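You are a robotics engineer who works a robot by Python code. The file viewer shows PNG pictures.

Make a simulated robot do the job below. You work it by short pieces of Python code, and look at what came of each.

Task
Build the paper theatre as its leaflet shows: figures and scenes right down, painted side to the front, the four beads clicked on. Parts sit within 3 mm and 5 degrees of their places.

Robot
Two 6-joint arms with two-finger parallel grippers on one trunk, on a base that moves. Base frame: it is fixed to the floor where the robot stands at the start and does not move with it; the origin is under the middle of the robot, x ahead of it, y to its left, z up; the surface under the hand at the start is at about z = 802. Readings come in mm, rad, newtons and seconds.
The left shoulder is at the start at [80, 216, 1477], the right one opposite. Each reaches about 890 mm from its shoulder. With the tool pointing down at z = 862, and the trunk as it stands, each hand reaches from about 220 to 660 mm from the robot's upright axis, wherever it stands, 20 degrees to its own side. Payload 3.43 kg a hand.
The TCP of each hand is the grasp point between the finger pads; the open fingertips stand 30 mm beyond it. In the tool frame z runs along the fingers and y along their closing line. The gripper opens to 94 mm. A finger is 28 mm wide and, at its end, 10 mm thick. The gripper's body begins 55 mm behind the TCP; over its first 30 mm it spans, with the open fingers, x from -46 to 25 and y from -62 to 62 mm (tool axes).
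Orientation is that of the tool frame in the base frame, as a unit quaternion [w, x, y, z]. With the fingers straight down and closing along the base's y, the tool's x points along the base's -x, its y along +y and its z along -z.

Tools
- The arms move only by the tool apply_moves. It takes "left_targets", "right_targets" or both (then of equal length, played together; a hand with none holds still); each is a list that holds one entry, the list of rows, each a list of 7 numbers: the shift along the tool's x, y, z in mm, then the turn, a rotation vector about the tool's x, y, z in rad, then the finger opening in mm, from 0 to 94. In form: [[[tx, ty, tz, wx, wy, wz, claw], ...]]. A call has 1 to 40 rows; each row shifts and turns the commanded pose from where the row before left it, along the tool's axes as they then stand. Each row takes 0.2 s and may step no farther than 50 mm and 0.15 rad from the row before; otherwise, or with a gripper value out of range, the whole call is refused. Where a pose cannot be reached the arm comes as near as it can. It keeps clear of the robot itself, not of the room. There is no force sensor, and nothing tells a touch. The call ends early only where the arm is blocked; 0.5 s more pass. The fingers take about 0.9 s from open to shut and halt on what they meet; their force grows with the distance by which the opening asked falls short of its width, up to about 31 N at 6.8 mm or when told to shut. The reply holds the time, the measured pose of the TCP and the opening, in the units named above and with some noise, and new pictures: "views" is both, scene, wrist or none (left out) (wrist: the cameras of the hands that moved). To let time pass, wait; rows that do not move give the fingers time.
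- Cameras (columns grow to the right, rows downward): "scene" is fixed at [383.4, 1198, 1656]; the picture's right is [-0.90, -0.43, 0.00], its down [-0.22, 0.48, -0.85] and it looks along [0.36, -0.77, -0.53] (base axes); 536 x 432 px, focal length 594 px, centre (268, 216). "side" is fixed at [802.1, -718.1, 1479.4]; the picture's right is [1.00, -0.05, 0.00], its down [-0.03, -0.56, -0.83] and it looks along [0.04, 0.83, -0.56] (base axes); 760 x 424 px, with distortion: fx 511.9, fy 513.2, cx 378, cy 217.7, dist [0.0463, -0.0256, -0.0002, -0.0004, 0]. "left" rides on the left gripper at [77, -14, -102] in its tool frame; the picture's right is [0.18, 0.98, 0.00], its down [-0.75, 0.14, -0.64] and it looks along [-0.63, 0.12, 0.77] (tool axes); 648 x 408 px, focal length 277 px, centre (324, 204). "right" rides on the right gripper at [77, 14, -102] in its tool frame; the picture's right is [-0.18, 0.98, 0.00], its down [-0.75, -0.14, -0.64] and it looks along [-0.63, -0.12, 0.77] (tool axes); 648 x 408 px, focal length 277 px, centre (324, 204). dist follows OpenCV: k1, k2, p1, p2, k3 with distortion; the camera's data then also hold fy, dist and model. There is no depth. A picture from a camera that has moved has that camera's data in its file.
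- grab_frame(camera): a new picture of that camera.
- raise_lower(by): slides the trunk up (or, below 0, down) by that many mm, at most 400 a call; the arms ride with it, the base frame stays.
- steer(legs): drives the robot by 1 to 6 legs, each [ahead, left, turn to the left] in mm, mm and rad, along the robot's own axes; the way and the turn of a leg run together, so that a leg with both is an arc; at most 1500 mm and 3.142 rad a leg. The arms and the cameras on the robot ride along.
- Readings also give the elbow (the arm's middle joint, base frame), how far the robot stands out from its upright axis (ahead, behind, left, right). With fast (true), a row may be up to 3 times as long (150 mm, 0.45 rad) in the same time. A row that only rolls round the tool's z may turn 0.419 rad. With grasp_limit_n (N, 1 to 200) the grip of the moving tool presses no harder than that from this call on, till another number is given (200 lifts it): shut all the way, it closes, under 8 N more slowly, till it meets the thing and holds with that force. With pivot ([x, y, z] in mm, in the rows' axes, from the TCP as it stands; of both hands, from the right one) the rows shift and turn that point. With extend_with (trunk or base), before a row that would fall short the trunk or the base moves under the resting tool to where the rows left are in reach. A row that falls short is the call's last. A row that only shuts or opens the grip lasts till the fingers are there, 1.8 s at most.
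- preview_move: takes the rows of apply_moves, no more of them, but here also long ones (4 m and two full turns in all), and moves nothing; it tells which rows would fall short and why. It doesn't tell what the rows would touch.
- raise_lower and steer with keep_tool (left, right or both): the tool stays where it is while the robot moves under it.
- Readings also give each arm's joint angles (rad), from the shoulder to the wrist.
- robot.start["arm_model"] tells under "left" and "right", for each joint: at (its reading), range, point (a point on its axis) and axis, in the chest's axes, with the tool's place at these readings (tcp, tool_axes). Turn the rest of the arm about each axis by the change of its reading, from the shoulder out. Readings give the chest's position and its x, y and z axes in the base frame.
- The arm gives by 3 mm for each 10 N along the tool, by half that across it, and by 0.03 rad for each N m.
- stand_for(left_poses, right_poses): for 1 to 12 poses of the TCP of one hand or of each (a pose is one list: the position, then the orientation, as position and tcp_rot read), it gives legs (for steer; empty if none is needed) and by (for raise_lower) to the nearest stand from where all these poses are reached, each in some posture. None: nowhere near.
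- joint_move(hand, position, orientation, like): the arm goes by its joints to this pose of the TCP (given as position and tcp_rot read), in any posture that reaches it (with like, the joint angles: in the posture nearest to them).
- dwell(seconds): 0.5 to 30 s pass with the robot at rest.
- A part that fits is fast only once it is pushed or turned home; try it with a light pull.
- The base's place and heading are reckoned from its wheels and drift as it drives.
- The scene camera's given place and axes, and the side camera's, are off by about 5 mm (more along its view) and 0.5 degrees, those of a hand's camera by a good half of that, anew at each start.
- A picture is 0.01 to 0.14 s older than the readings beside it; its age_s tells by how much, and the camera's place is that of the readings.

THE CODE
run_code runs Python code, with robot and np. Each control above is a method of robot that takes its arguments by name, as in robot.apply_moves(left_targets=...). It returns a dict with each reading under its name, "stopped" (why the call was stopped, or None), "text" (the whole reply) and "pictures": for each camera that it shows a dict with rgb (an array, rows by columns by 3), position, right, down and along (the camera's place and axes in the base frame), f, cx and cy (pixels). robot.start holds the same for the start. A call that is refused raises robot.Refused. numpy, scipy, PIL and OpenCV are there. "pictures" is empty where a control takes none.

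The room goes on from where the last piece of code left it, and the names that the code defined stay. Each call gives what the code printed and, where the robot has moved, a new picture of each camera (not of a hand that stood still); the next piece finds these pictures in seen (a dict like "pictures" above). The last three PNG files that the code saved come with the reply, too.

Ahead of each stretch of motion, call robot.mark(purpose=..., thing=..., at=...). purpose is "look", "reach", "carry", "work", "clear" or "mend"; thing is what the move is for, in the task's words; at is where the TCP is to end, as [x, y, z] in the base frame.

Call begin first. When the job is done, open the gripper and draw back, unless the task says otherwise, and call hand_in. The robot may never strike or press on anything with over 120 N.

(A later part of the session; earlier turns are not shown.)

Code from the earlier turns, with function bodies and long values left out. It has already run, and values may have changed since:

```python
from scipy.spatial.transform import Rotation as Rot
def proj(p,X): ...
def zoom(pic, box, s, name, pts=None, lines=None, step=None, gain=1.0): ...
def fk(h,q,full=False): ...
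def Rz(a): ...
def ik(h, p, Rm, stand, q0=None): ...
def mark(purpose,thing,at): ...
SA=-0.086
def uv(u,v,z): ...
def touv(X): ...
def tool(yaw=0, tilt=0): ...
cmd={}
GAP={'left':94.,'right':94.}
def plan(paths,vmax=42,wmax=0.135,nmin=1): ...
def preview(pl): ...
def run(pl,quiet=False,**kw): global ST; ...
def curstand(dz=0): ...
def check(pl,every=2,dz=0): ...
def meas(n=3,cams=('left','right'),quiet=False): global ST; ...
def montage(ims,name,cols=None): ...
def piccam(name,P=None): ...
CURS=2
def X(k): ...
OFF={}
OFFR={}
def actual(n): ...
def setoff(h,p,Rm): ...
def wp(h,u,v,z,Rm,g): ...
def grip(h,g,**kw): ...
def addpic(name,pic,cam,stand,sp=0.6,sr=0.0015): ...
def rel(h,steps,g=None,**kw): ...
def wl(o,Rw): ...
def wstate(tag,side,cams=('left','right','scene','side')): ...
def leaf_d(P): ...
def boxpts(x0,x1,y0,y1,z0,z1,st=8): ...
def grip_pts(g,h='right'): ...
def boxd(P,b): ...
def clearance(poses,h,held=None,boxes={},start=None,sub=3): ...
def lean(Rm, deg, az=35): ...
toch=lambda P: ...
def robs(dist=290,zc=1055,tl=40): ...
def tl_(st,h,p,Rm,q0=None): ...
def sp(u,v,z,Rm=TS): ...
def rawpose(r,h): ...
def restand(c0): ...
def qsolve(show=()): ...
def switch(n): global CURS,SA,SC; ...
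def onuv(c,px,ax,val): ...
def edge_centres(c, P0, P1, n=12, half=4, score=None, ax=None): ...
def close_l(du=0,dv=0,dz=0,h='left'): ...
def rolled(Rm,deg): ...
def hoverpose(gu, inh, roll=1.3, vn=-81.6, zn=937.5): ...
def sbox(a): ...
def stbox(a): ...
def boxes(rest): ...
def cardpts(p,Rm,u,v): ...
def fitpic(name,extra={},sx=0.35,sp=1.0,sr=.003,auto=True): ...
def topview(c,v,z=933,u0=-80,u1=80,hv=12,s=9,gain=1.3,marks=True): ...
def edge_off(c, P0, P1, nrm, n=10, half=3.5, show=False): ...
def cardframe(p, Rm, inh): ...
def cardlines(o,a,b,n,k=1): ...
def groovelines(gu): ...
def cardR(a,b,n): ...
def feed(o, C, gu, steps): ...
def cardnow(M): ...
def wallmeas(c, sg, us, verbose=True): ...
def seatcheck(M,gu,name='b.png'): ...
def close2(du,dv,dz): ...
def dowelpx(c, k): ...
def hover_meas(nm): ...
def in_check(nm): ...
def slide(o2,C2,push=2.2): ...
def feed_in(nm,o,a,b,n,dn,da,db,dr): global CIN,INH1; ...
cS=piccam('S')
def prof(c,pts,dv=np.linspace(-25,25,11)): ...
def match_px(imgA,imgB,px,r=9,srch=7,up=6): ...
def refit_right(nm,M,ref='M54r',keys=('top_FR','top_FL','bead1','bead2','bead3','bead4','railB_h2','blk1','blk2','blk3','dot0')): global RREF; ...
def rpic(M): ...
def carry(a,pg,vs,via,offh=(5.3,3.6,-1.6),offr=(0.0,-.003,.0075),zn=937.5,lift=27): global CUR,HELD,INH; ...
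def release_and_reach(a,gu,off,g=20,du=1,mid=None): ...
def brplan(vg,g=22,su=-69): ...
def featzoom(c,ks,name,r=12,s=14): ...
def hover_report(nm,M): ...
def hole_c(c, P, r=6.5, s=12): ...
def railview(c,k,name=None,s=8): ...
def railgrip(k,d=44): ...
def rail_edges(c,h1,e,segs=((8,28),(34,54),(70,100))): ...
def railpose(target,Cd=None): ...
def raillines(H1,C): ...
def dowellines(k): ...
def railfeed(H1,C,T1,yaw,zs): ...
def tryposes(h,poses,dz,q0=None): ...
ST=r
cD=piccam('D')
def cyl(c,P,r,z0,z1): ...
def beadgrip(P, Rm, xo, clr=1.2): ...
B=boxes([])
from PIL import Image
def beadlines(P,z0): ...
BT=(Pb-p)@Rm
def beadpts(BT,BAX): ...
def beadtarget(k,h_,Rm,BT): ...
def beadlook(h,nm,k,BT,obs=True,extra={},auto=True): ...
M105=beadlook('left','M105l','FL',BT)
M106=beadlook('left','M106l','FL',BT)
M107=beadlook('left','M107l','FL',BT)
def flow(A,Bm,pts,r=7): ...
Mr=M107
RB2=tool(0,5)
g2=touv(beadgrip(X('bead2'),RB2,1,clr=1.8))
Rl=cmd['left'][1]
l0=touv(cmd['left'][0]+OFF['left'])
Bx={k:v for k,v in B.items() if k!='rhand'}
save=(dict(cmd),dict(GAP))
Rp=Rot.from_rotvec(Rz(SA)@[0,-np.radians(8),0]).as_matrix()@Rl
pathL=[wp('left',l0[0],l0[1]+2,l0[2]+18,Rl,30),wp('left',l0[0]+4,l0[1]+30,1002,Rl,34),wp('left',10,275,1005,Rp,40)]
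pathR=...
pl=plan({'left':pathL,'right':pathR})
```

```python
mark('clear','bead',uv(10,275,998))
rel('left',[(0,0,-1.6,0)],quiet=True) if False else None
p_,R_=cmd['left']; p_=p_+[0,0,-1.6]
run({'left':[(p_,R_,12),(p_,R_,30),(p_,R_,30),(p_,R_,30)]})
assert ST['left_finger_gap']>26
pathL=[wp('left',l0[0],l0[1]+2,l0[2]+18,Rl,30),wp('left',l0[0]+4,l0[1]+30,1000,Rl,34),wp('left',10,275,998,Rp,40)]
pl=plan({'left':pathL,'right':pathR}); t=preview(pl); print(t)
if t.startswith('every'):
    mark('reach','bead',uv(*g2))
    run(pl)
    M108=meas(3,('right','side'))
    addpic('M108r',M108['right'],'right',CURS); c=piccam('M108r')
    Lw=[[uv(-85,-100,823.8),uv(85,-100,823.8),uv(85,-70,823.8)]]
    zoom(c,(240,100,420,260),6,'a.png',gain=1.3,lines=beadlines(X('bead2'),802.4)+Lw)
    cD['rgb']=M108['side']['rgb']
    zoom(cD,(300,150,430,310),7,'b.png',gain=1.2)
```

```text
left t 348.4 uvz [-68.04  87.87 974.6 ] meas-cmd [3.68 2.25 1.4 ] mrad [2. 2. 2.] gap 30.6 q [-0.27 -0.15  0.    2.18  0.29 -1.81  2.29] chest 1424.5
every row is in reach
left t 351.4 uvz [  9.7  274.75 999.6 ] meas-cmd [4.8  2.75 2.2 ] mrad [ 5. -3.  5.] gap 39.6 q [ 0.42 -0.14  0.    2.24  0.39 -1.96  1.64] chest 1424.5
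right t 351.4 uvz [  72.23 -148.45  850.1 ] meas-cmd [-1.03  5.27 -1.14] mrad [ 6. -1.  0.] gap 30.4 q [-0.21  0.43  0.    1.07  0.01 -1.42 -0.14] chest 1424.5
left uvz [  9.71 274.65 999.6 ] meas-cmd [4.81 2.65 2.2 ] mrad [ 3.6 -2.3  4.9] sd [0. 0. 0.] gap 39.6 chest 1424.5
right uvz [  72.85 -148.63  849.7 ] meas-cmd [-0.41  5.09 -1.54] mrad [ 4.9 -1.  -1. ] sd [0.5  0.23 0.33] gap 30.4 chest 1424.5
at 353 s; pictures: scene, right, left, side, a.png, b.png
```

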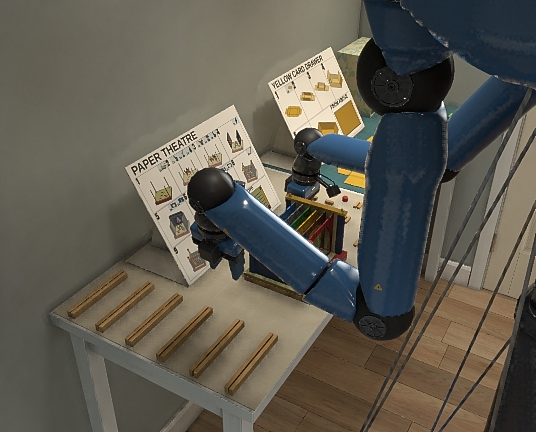

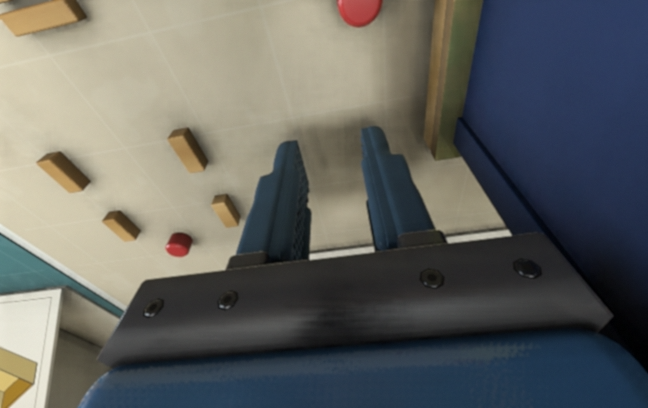

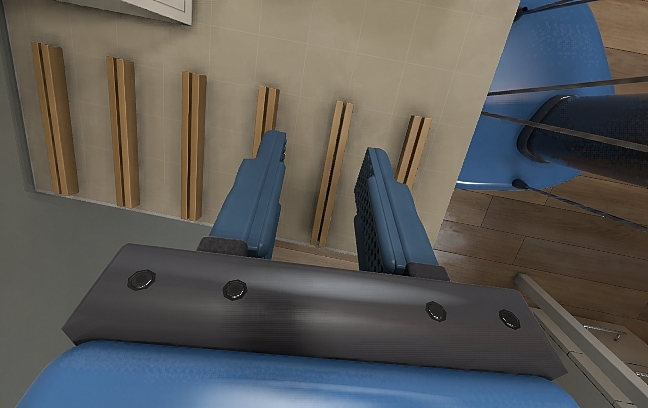

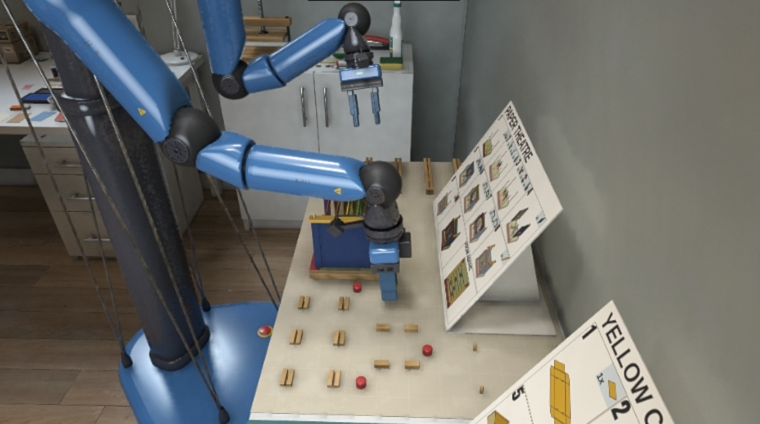

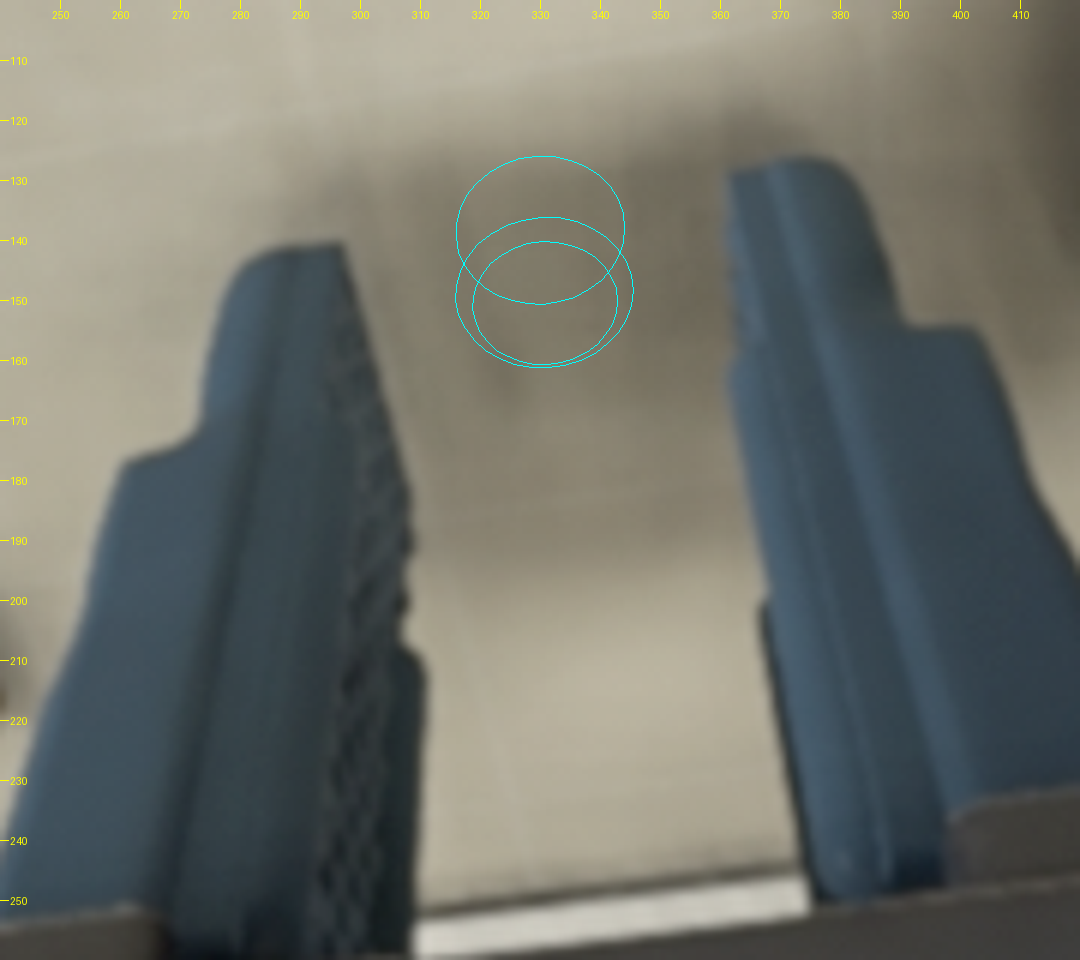

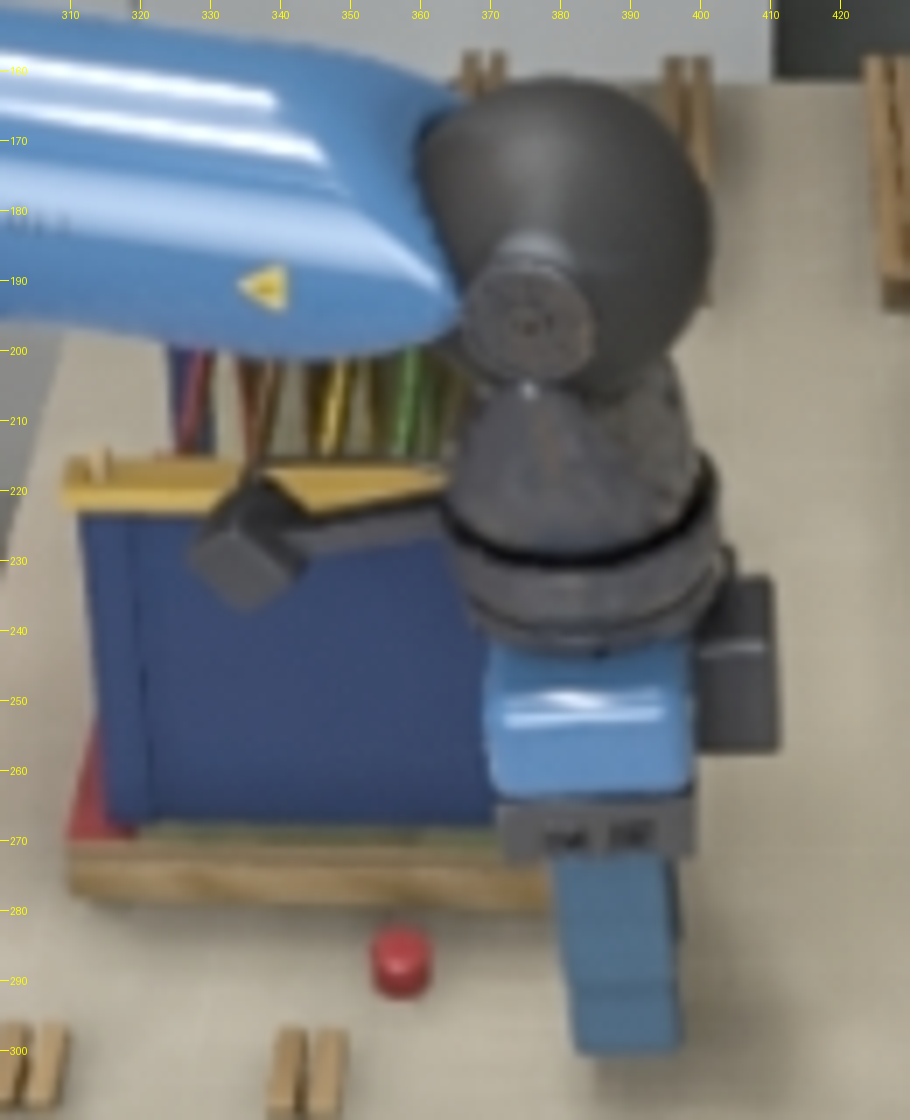

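```python
Mx=meas(3,('right','side','scene'),quiet=True)
cD['rgb']=Mx['side']['rgb']; cS['rgb']=Mx['scene']['rgb']
d=np.abs(Mx['side']['rgb'].astype(int)-M107['side']['rgb'].astype(int)).max(2)
a=Image.fromarray(M107['side']['rgb']).crop((240,140,580,424)).resize((850,710),Image.BICUBIC); b=Image.fromarray(Mx['side']['rgb']).crop((240,140,580,424)).resize((850,710),Image.BICUBIC)
montage([a,b],'a.png')
zoom(cS,(220,160,400,320),6,'b.png',gain=1.5,pts=[X('top_'+k) for k in ('FL','FR','BL','BR')])
print('side',onuv(cD,(357.2,287.6),2,808.4))
P=uv(*onuv(cD,(357.2,287.6),2,808.4))
zoom(c,(320,0,400,50),14,'c.png',lines=beadlines(P,802.4))
```

```text
side [  12.18 -128.41  808.4 ]
at 354 s; pictures: scene, side, a.png, b.png, c.png
```

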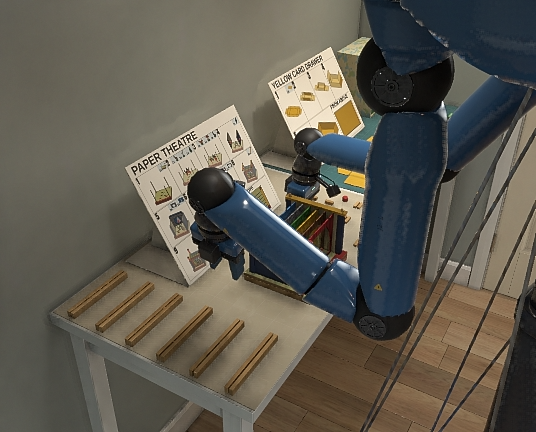

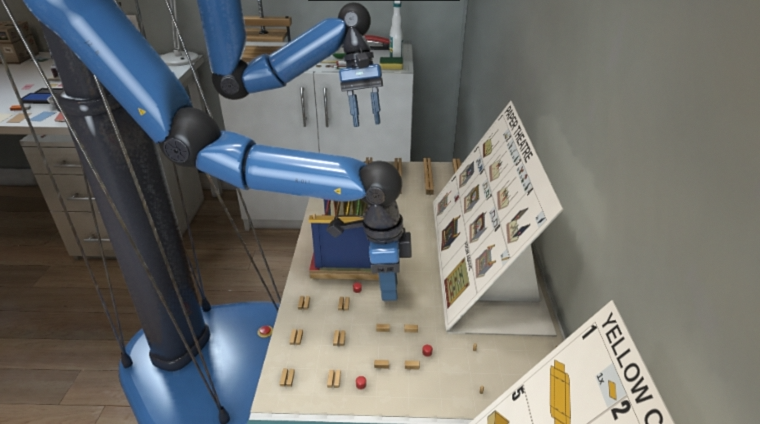

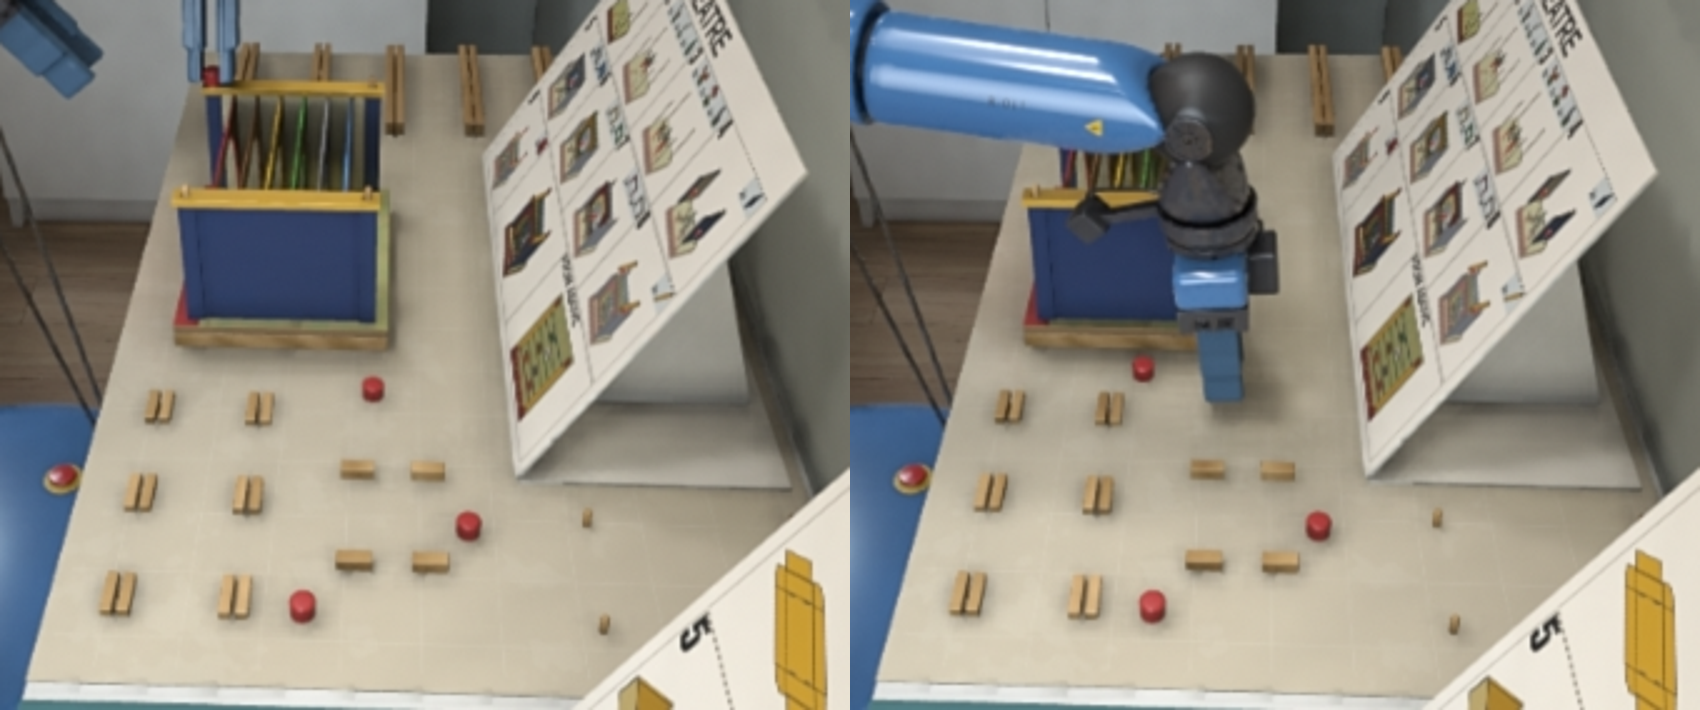

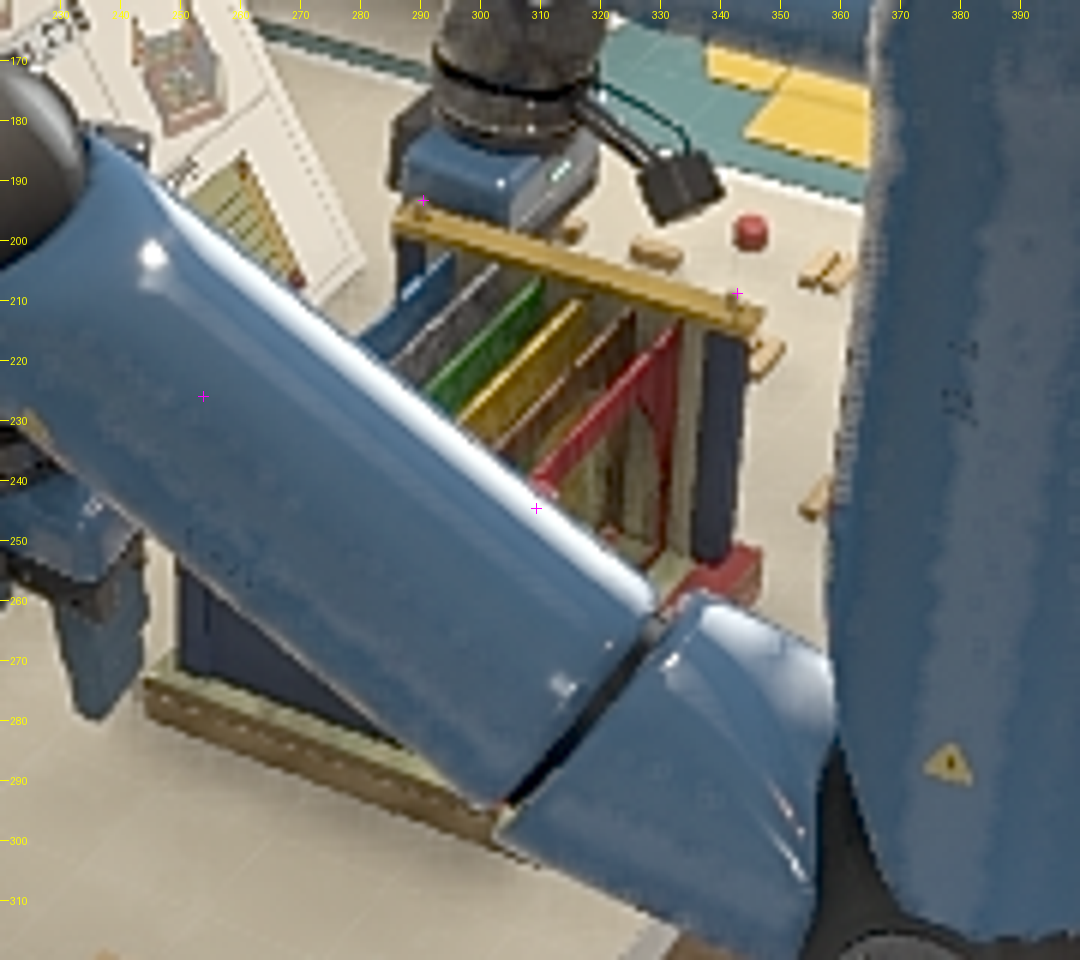

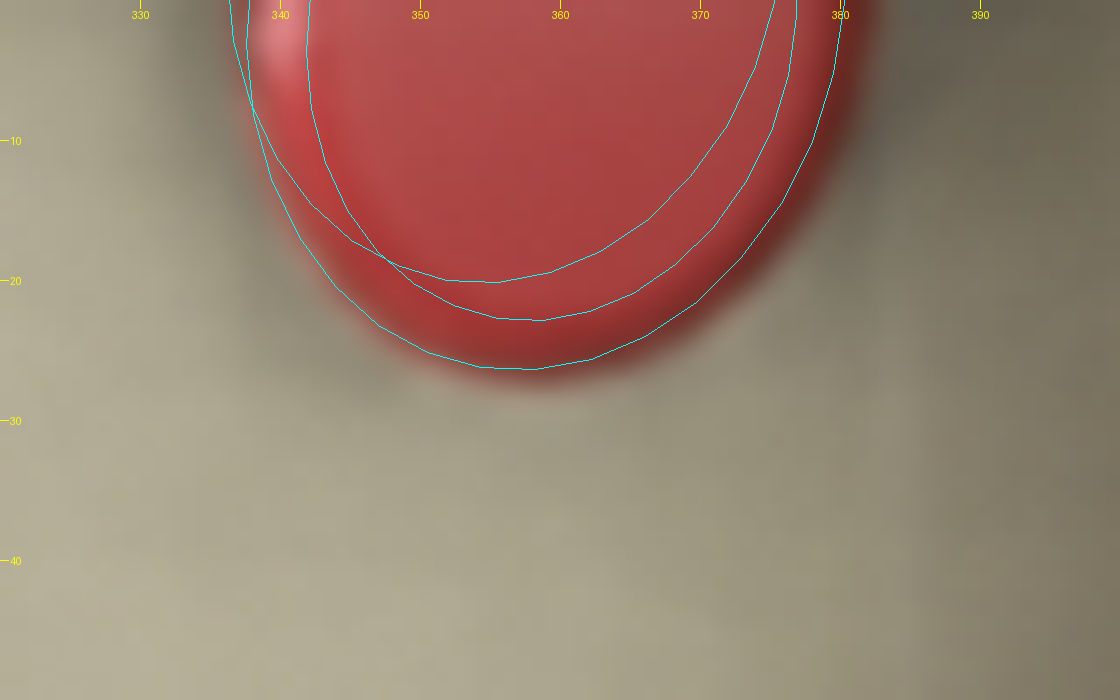

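```python
P2=uv(12.1,-128.1,808.4)
setoff('right',M108['right_p'],M108['right_R'])
RB2=tool(85,15)
g2=touv(beadgrip(P2,RB2,3,clr=1.8)); print(g2)
Bx={k:v for k,v in B.items() if k!='rhand'}; Bx['bead2']=(3.6,20.6,-136.6,-119.6,802,814.6)
pathR=[wp('right',64,-163,857,tool(14,8),30),wp('right',36,-159,860,tool(52,13),29),wp('right',g2[0]+3,g2[1]-6,855,tool(80,15),28),wp('right',g2[0],g2[1],g2[2]+15,RB2,28)]
pl=plan({'right':pathR}); print(len(pl['right'])); check(pl,every=3)
clearance(pl['right'],'right',boxes=Bx); print(preview(pl))
clearance([wp('right',*g2,RB2,28)],'right',boxes=Bx,start=pl['right'][-1])
q0=ik('right',pl['right'][-1][0],pl['right'][-1][1],curstand(0),np.array(ST['right_joint angles'],float))[0]
for nm,Pp,Rm in [('up',(12,-140,995),tool(80,15)),('BL85',(68,78,985),tool(85,15)),('BL60',(68,78,985),tool(60,15)),('BL30',(68,78,997),tool(30,15)),('BR85',(68,-88,985),tool(85,15)),('BR40',(68,-88,985),tool(40,15)),('FR85',(-68,-88,985),tool(85,15)),('FR40',(-68,-88,985),tool(40,15)),('FR0',(-68,-88,985),tool(0,15))]:
    q,e=ik('right',uv(*Pp),Rm,curstand(0),q0.copy()); print(nm,q,round(e,1),fk('right',q,True)[2][3])
```

```text
right actual [  72.85 -148.63  849.7 ] off [-0.41  5.09 -1.54] mrad [ 4.88 -1.   -1.02]
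[  11.68 -132.95  836.54]
13
right 0 [  70.67 -159.63  854.03] tip [  73.79 -159.48  824.19] q [-0.18  0.42  0.    1.11  0.02 -1.43 -0.24] err 0.0 elb [ 257.43 -182.39 -315.94]
right 3 [  56.1  -167.65  860.1 ] tip [  60.7  -165.59  830.52] q [-0.13  0.35  0.    1.23  0.1  -1.44 -0.66] err 0.0 elb [ 236.46 -194.65 -327.86]
right 6 [  40.12 -164.98  861.49] tip [  44.57 -160.31  832.19] q [-0.09  0.31  0.    1.28  0.19 -1.49 -1.08] err 0.0 elb [ 225.57 -201.81 -333.23]
right 9 [  23.17 -154.37  859.61] tip [  25.71 -147.63  830.49] q [-0.08  0.3   0.    1.28  0.24 -1.56 -1.46] err 0.0 elb [ 222.96 -203.43 -334.42]
right 12 [  12.09 -138.04  853.08] tip [  12.73 -130.45  824.07] q [-0.11  0.3   0.    1.26  0.25 -1.6  -1.71] err 0.0 elb [ 222.71 -200.11 -334.39]
{'hand/wallR': (10.4, 0), 'hand/FR': (42.9, 12), 'hand/BR': (14.5, 0), 'hand/placed': (18.1, 0), 'hand/railR': (9.2, 0), 'hand/stage': (10.0, 12), 'hand/bead2': (7.2, 12)}
every row is in reach
{'hand/wallR': (12.5, 0), 'hand/FR': (42.9, 0), 'hand/BR': (39.4, 0), 'hand/placed': (19.5, 0), 'hand/railR': (16.0, 0), 'hand/stage': (9.8, 0), 'hand/bead2': (4.8, 0)}
up [-0.1   0.33  0.    1.67  0.29 -2.   -1.52] 0.0 [ 231.85 -200.26 -330.34]
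BL85 [-0.55  0.49  0.    1.39  0.26 -1.79 -1.2 ] 0.0 [ 251.66 -109.44 -302.79]
BL60 [-0.58  0.43  0.    1.48  0.19 -1.73 -0.76] 0.0 [ 234.52 -115.06 -313.75]
BL30 [-0.62  0.4   0.    1.57  0.06 -1.72 -0.22] 0.0 [ 221.94 -113.09 -319.03]
BR85 [-0.23  0.46  0.    1.43  0.28 -1.89 -1.51] 0.0 [ 269.49 -171.64 -307.5 ]
BR40 [-0.26  0.36  0.    1.6   0.19 -1.76 -0.73] 0.0 [ 236.   -174.26 -326.14]
FR85 [-0.19  0.09  0.    1.94  0.29 -2.01 -1.5 ] 11.0 [ 146.84 -202.77 -357.55]
FR40 [-0.22  0.    0.    2.07  0.2  -1.89 -0.73] 0.0 [ 117.22 -207.01 -361.99]
FR0 [-0.33 -0.03  0.    2.11  0.   -1.82 -0.01] 0.0 [ 102.77 -207.78 -363.22]
at 354 s; pictures: scene, side
```

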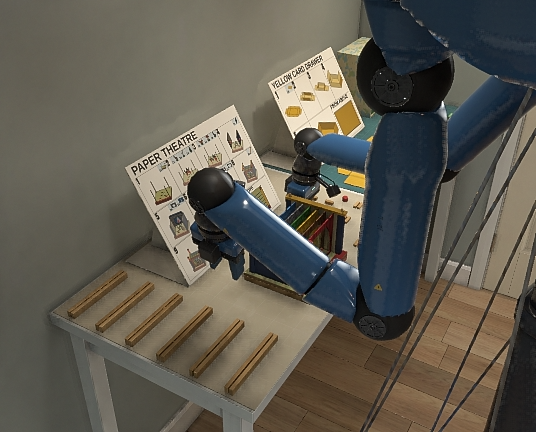

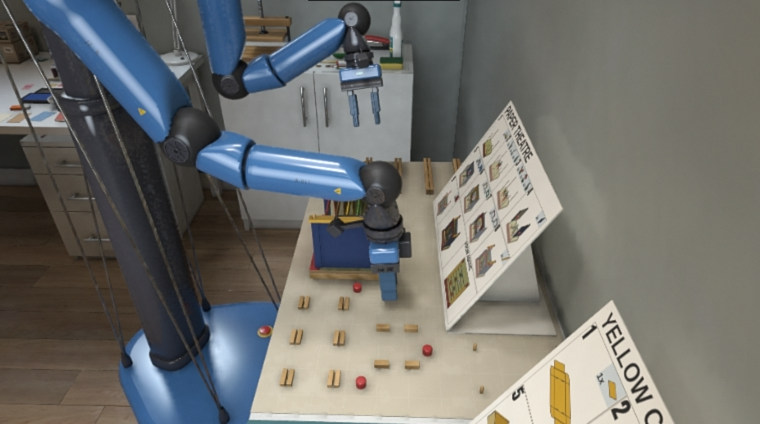

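```python
mark('mend','bead',uv(*g2))
run(pl)
M109=meas(3,('right','side'))
addpic('M109r',M109['right'],'right',CURS); c=piccam('M109r')
def beadlines(P,z0,r=8.4): 
    t=np.linspace(0,2*np.pi,33); return [[np.r_[P[:2],0]+[rr*np.cos(a),rr*np.sin(a),z0+z] for a in t] for rr,z in((r,0),(r,10.8),(r-1.6,12.4))]
Lw=[[uv(-85,-100,823.8),uv(85,-100,823.8),uv(85,-70,823.8)]]
zoom(c,(260,100,400,220),8,'a.png',gain=1.3,lines=beadlines(P2,802.4)+Lw)
cD['rgb']=M109['side']['rgb']
zoom(cD,(325,255,390,305),14,'b.png',gain=1.2,lines=beadlines(P2,802.4))
```

```text
right t 357.5 uvz [  11.78 -135.97  851.9 ] meas-cmd [-0.31  2.07 -1.18] mrad [ 0. -2. -0.] gap 28.1 q [-0.11  0.3   0.    1.27  0.26 -1.6  -1.71] chest 1424.5
left uvz [  9.74 274.65 999.6 ] meas-cmd [4.84 2.65 2.2 ] mrad [ 3.1 -1.8  4.8] sd [0.05 0.   0.  ] gap 39.6 chest 1424.5
right uvz [  11.98 -136.24  852.46] meas-cmd [-0.11  1.8  -0.62] mrad [-0.1 -3.  -2.7] sd [0.18 0.33 0.56] gap 28.1 chest 1424.5
at 359 s; pictures: scene, right, side, a.png, b.png
```

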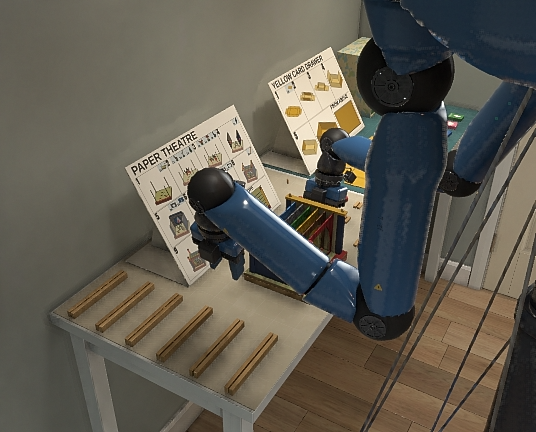

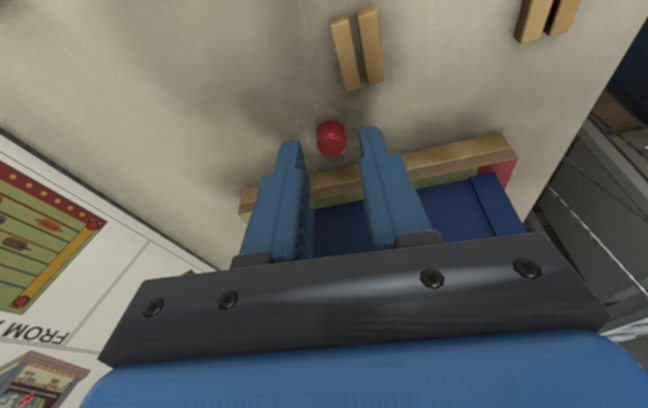

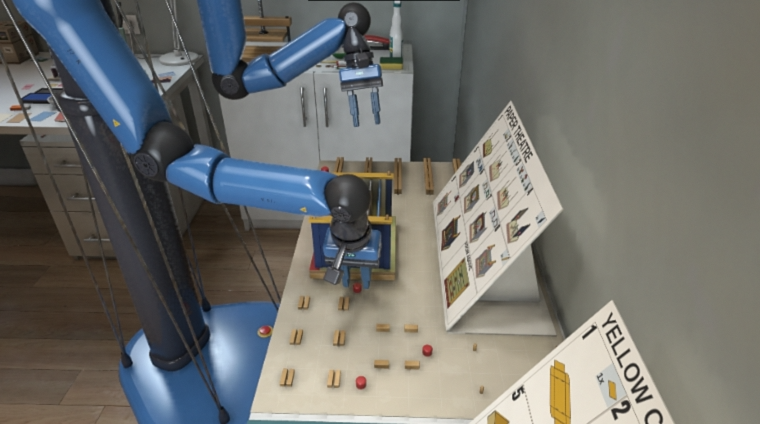

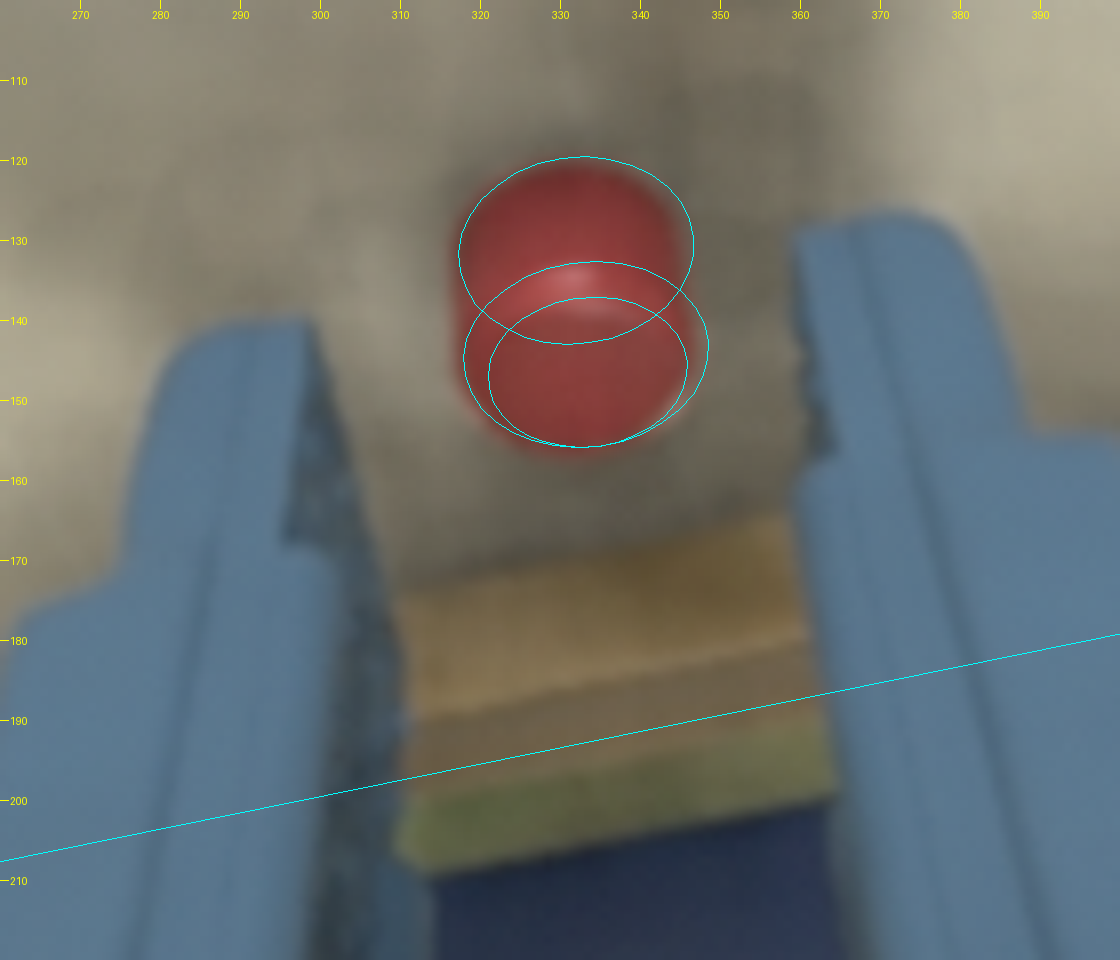

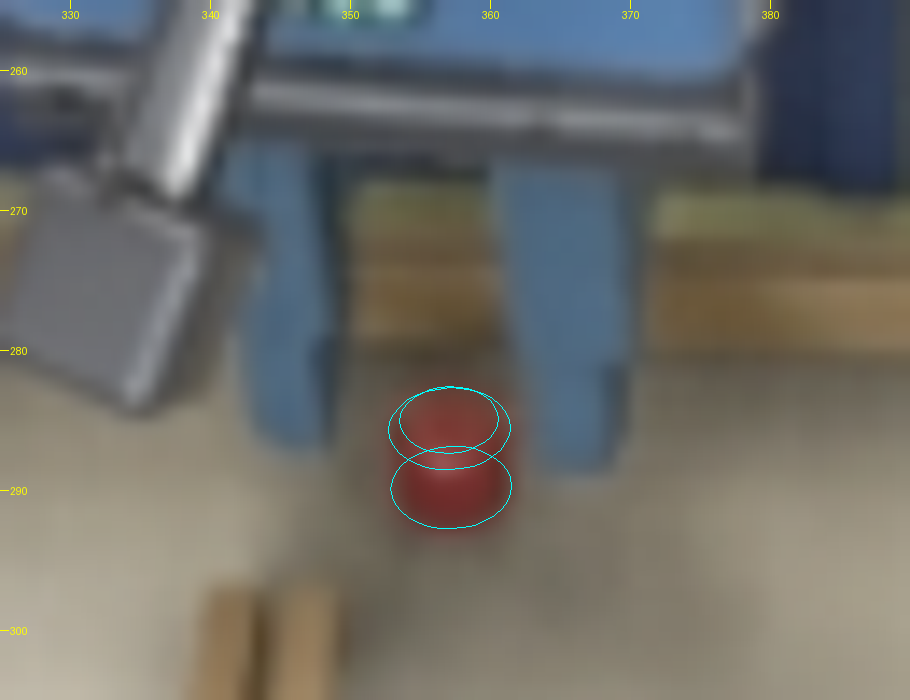

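```python
mark('reach','bead',uv(12.3,-132.8,836.6))
rel('right',[(0.3,2.6,-6),(0.1,0.8,-6.5),(0,0,-3.2)],grasp_limit_n=200)
grip('right',0)
M110=meas(3,('right','side'))
addpic('M110r',M110['right'],'right',CURS); c=piccam('M110r'); p,Rm=actual('M110r')
Pg=uv(12.8,-127.7,802.4); t_=(Pg+[0,0,8]-p)@Rm; print('bead in tool',t_); Pg=Pg-Rm[:,1]*t_[1]
montage([zoom(c,(290,125,370,205),10,None,gain=1.4),zoom(c,(290,125,370,205),10,None,gain=1.4,lines=beadlines(Pg,802.4))],'a.png')
cD['rgb']=M110['side']['rgb']
zoom(cD,(335,265,380,305),14,'b.png',gain=1.2,lines=beadlines(Pg,802.4))
```

```text
right t 359.8 uvz [  12.66 -132.99  836.4 ] meas-cmd [ 0.18  1.65 -0.98] mrad [ 1. -1. -2.] gap 28.1 q [-0.12  0.31  0.    1.21  0.26 -1.55 -1.71] chest 1424.5
right t 360.8 uvz [  11.06 -133.01  836.3 ] meas-cmd [-1.43  1.63 -1.08] mrad [ 1. -1. -2.] gap 15.8 q [-0.12  0.3   0.    1.21  0.26 -1.55 -1.71] chest 1424.5
left uvz [  9.71 274.65 999.6 ] meas-cmd [4.81 2.65 2.2 ] mrad [ 1.8 -3.3  4.9] sd [0. 0. 0.] gap 39.6 chest 1424.5
right uvz [  11.34 -132.91  836.3 ] meas-cmd [-1.15  1.73 -1.08] mrad [ 0.9 -2.3 -1.9] sd [0.29 0.08 0.  ] gap 15.8 chest 1424.5
bead in tool [ 1.46 -0.95 26.4 ]
at 362 s; pictures: scene, right, side, a.png, b.png
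```

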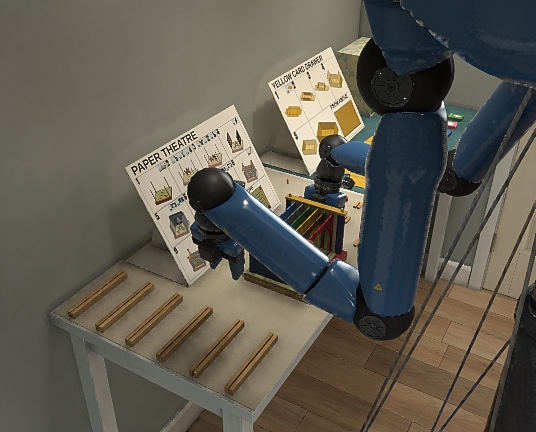

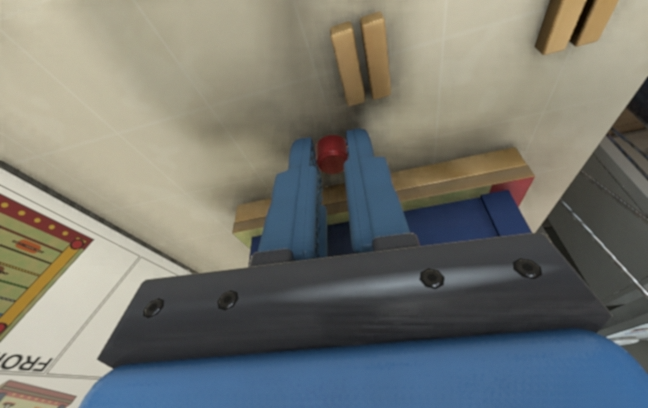

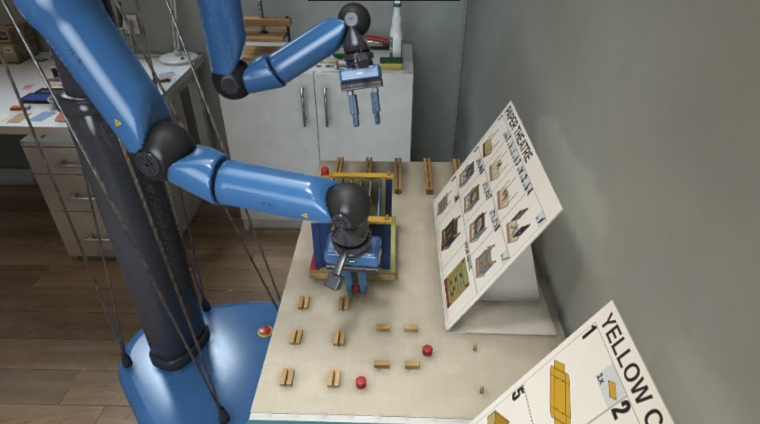

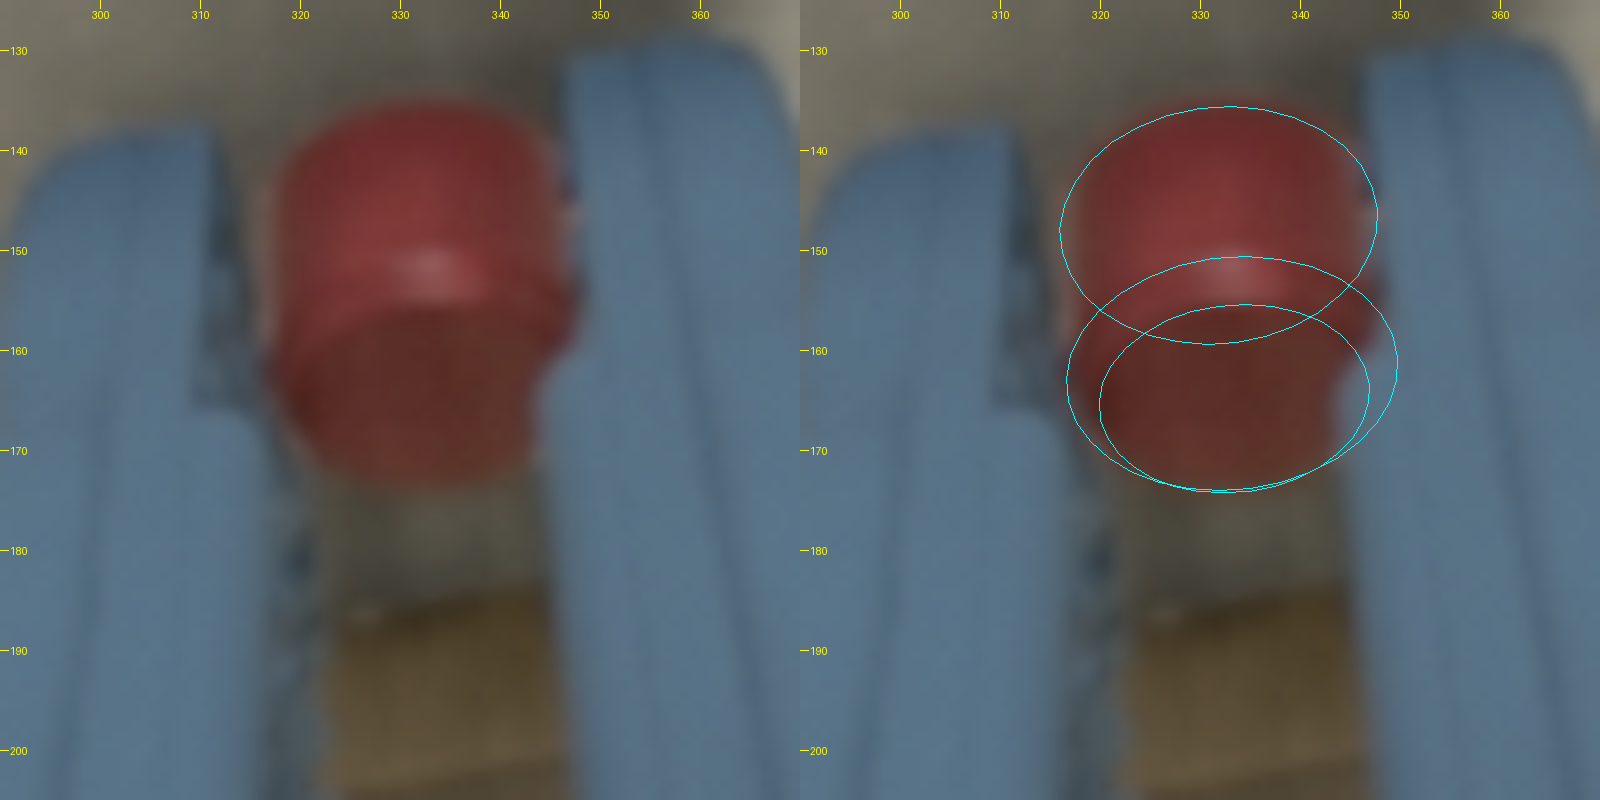

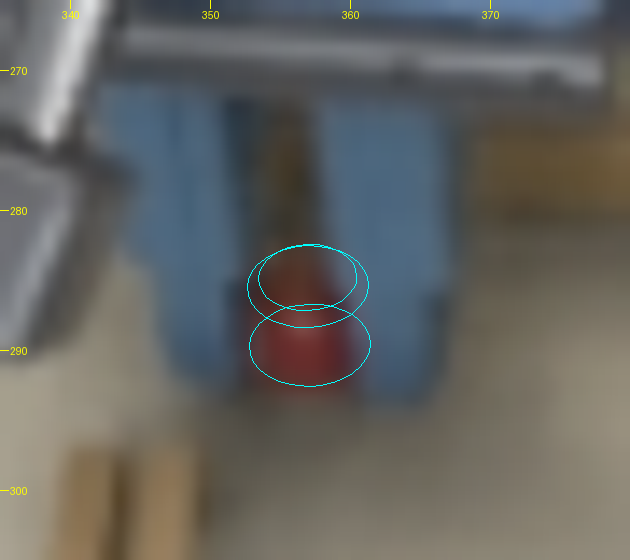

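```python
def shiftpx(c,P,d):  # move P in its horizontal plane by d pixels
    q=proj(c,P)[0]+d; return uv(*onuv(c,q,2,P[2]))
Pg2=shiftpx(c,Pg+[0,0,6],np.array([-0.4,-0.3]))-[0,0,6]
BT=(Pg2-p)@Rm; BAX=np.array([0,0,1.])@Rm; print(BT,BAX)
OFF['right']=Rz(SA)@np.array([-0.3,2.2,-0.6]); OFFR['right']=np.eye(3)
Rc=cmd['right'][1]; T=beadtarget('BL',3.5,Rm,BT); print(T)
c0_=touv(cmd['right'][0]+OFF['right'])
path=[wp('right',c0_[0]+4,c0_[1]-6,885,Rc,0),wp('right',30,-140,955,Rc,0),wp('right',42,-112,992,Rc,0),wp('right',63,40,996,Rc,0),wp('right',T[0],T[1]-2,T[2]+7,Rc,0),wp('right',*T,Rc,0)]
pl=plan({'right':path}); print(len(pl['right'])); t=preview(pl); print(t); check(pl)
Bx.pop('bead2',None); Bx['lhand']=(-60,75,205,380,960,1250)
clearance(pl['right'],'right',held=beadpts(BT,BAX),boxes=Bx)
```

```text
[ 3.75 -0.16 34.07] [-0.26 -0.   -0.97]
[ 67.52  78.03 984.86]
10
every row is in reach
right 0 [  14.07 -138.47  862.01] tip [  14.71 -130.87  832.99] q [-0.11  0.31  0.    1.28  0.25 -1.63 -1.71] err 0.0 elb [ 223.91 -199.95 -333.86]
right 2 [  27.4  -142.14  943.97] tip [  28.04 -134.55  914.95] q [-0.11  0.35  0.    1.47  0.26 -1.86 -1.65] err 0.0 elb [ 239.33 -198.45 -326.7 ]
right 4 [ 46.72 -93.89 993.97] tip [ 47.36 -86.3  964.95] q [-0.21  0.41  0.    1.54  0.28 -1.95 -1.51] err 0.0 elb [ 254.81 -177.78 -316.88]
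right 6 [ 57.57 -11.4  996.31] tip [ 58.21  -3.8  967.29] q [-0.38  0.43  0.    1.52  0.27 -1.91 -1.35] err 0.0 elb [ 252.25 -146.33 -312.95]
right 8 [ 66.72  62.92 995.17] tip [ 67.36  70.51 966.15] q [-0.53  0.48  0.    1.43  0.26 -1.84 -1.22] err 0.0 elb [ 253.31 -114.69 -303.63]
right 9 [ 67.82  75.83 985.46] tip [ 68.46  83.42 956.44] q [-0.55  0.49  0.    1.4   0.25 -1.8  -1.21] err 0.0 elb [ 251.95 -109.82 -302.75]
{'hand/wallL': (19.5, 9), 'hand/wallR': (13.3, 0), 'hand/BL': (7.7, 9), 'hand/FR': (44.2, 0), 'hand/BR': (16.0, 5), 'hand/placed': (20.3, 0), 'hand/railL': (12.5, 9), 'hand/railR': (15.0, 0), 'hand/stage': (11.8, 0), 'held/wallL': (17.9, 9), 'held/wallR': (22.0, 4), 'held/BL': (3.9, 9), 'held/BR': (15.8, 4), 'held/placed': (20.1, 9), 'held/railL': (10.9, 9), 'held/railR': (15.3, 4), 'held/stage': (20.2, 0)}
at 362 s; pictures: scene, side
```

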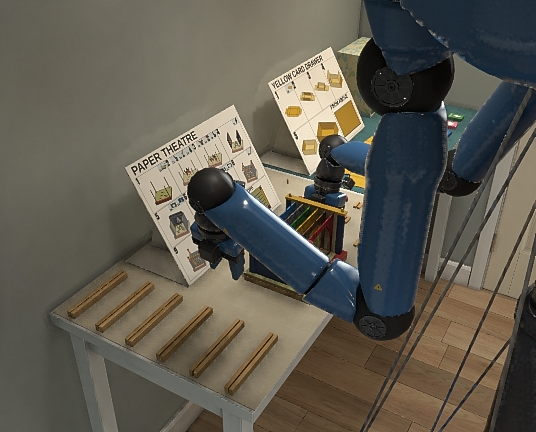

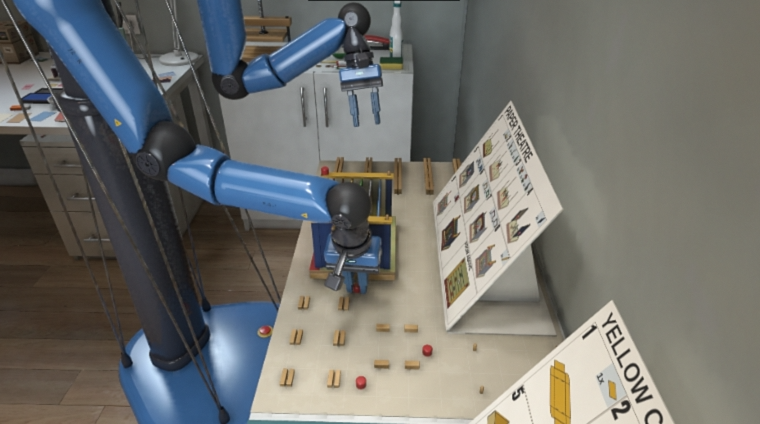

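```python
mark('carry','bead',uv(T[0],T[1],T[2]-11.4))
run(pl)
M111=beadlook('right','M111r','BL',BT,obs=False,auto=False) if False else None
def beadlook(h,nm,k,BT,sidebox=14):
    M=meas(3,(h,'side'),quiet=True)
    addpic(nm,M[h],h,CURS); showbead(h,nm,k,BT,M); return M
def showbead(h,nm,k,BT,M):
    c=piccam(nm); p,Rm=actual(nm); Pb=p+Rm@BT; print('gap',M[h+'_gap'],'raw',touv(M[h+'_p']),'cmd',touv(cmd[h][0]),'bead bottom',touv(Pb),'err',touv(Pb)-touv(X('top_'+k)))
    s=1 if k[1]=='L' else -1
    RL=[[uv(-78,75*s,939.6),uv(78,75*s,939.6),uv(78,91*s,939.6),uv(-78,91*s,939.6),uv(-78,75*s,939.6)]]
    t=np.linspace(0,2*np.pi,25); P=X('top_'+k)
    LN=beadlines(Pb,Pb[2])+[[P+[r*np.cos(a),r*np.sin(a),z] for a in t] for r,z in((2,0),(3,-2),(3,-7.9))]
    q=proj(c,Pb)[0]; x0,y0=int(q[0]),int(q[1])
    ims=[zoom(c,(x0-35,y0-40,x0+35,y0+30),10,None,gain=1.4),zoom(c,(x0-35,y0-40,x0+35,y0+30),10,None,gain=1.4,lines=LN+RL)]
    cD['rgb']=M['side']['rgb']; q=proj(cD,X('top_'+k))[0]; x1,y1=int(q[0]),int(q[1])
    ims+=[zoom(cD,(x1-17,y1-14,x1+18,y1+12),20,None,gain=1.3),zoom(cD,(x1-17,y1-14,x1+18,y1+12),20,None,gain=1.3,lines=LN)]
    W=Image.new('RGB',(1400,1220))
    for i,im in enumerate(ims): W.paste(im,((i%2)*700,(i//2)*700))
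    W.save('a.png')
M111=beadlook('right','M111r','BL',BT)
c=piccam('M111r')
RL=[[uv(-78,75,939.6),uv(78,75,939.6),uv(78,91,939.6),uv(-78,91,939.6),uv(-78,75,939.6)]]
zoom(c,(280,60,648,200),4.5,'b.png',gain=1.4,lines=RL+beadlines(X('top_FL'),939.6))
```

```text
right t 364.8 uvz [ 68.43  76.46 985.4 ] meas-cmd [ 0.61  0.64 -0.06] mrad [ 1. -1. -2.] gap 15.8 q [-0.56  0.49  0.    1.4   0.25 -1.8  -1.2 ] chest 1424.5
gap 15.8 raw [ 68.45  76.59 985.38] cmd [ 67.82  75.83 985.46] bead bottom [ 69.14  81.6  951.48] err [ 0.96 -1.45  4.02]
at 366 s; pictures: scene, right, side, a.png, b.png
```

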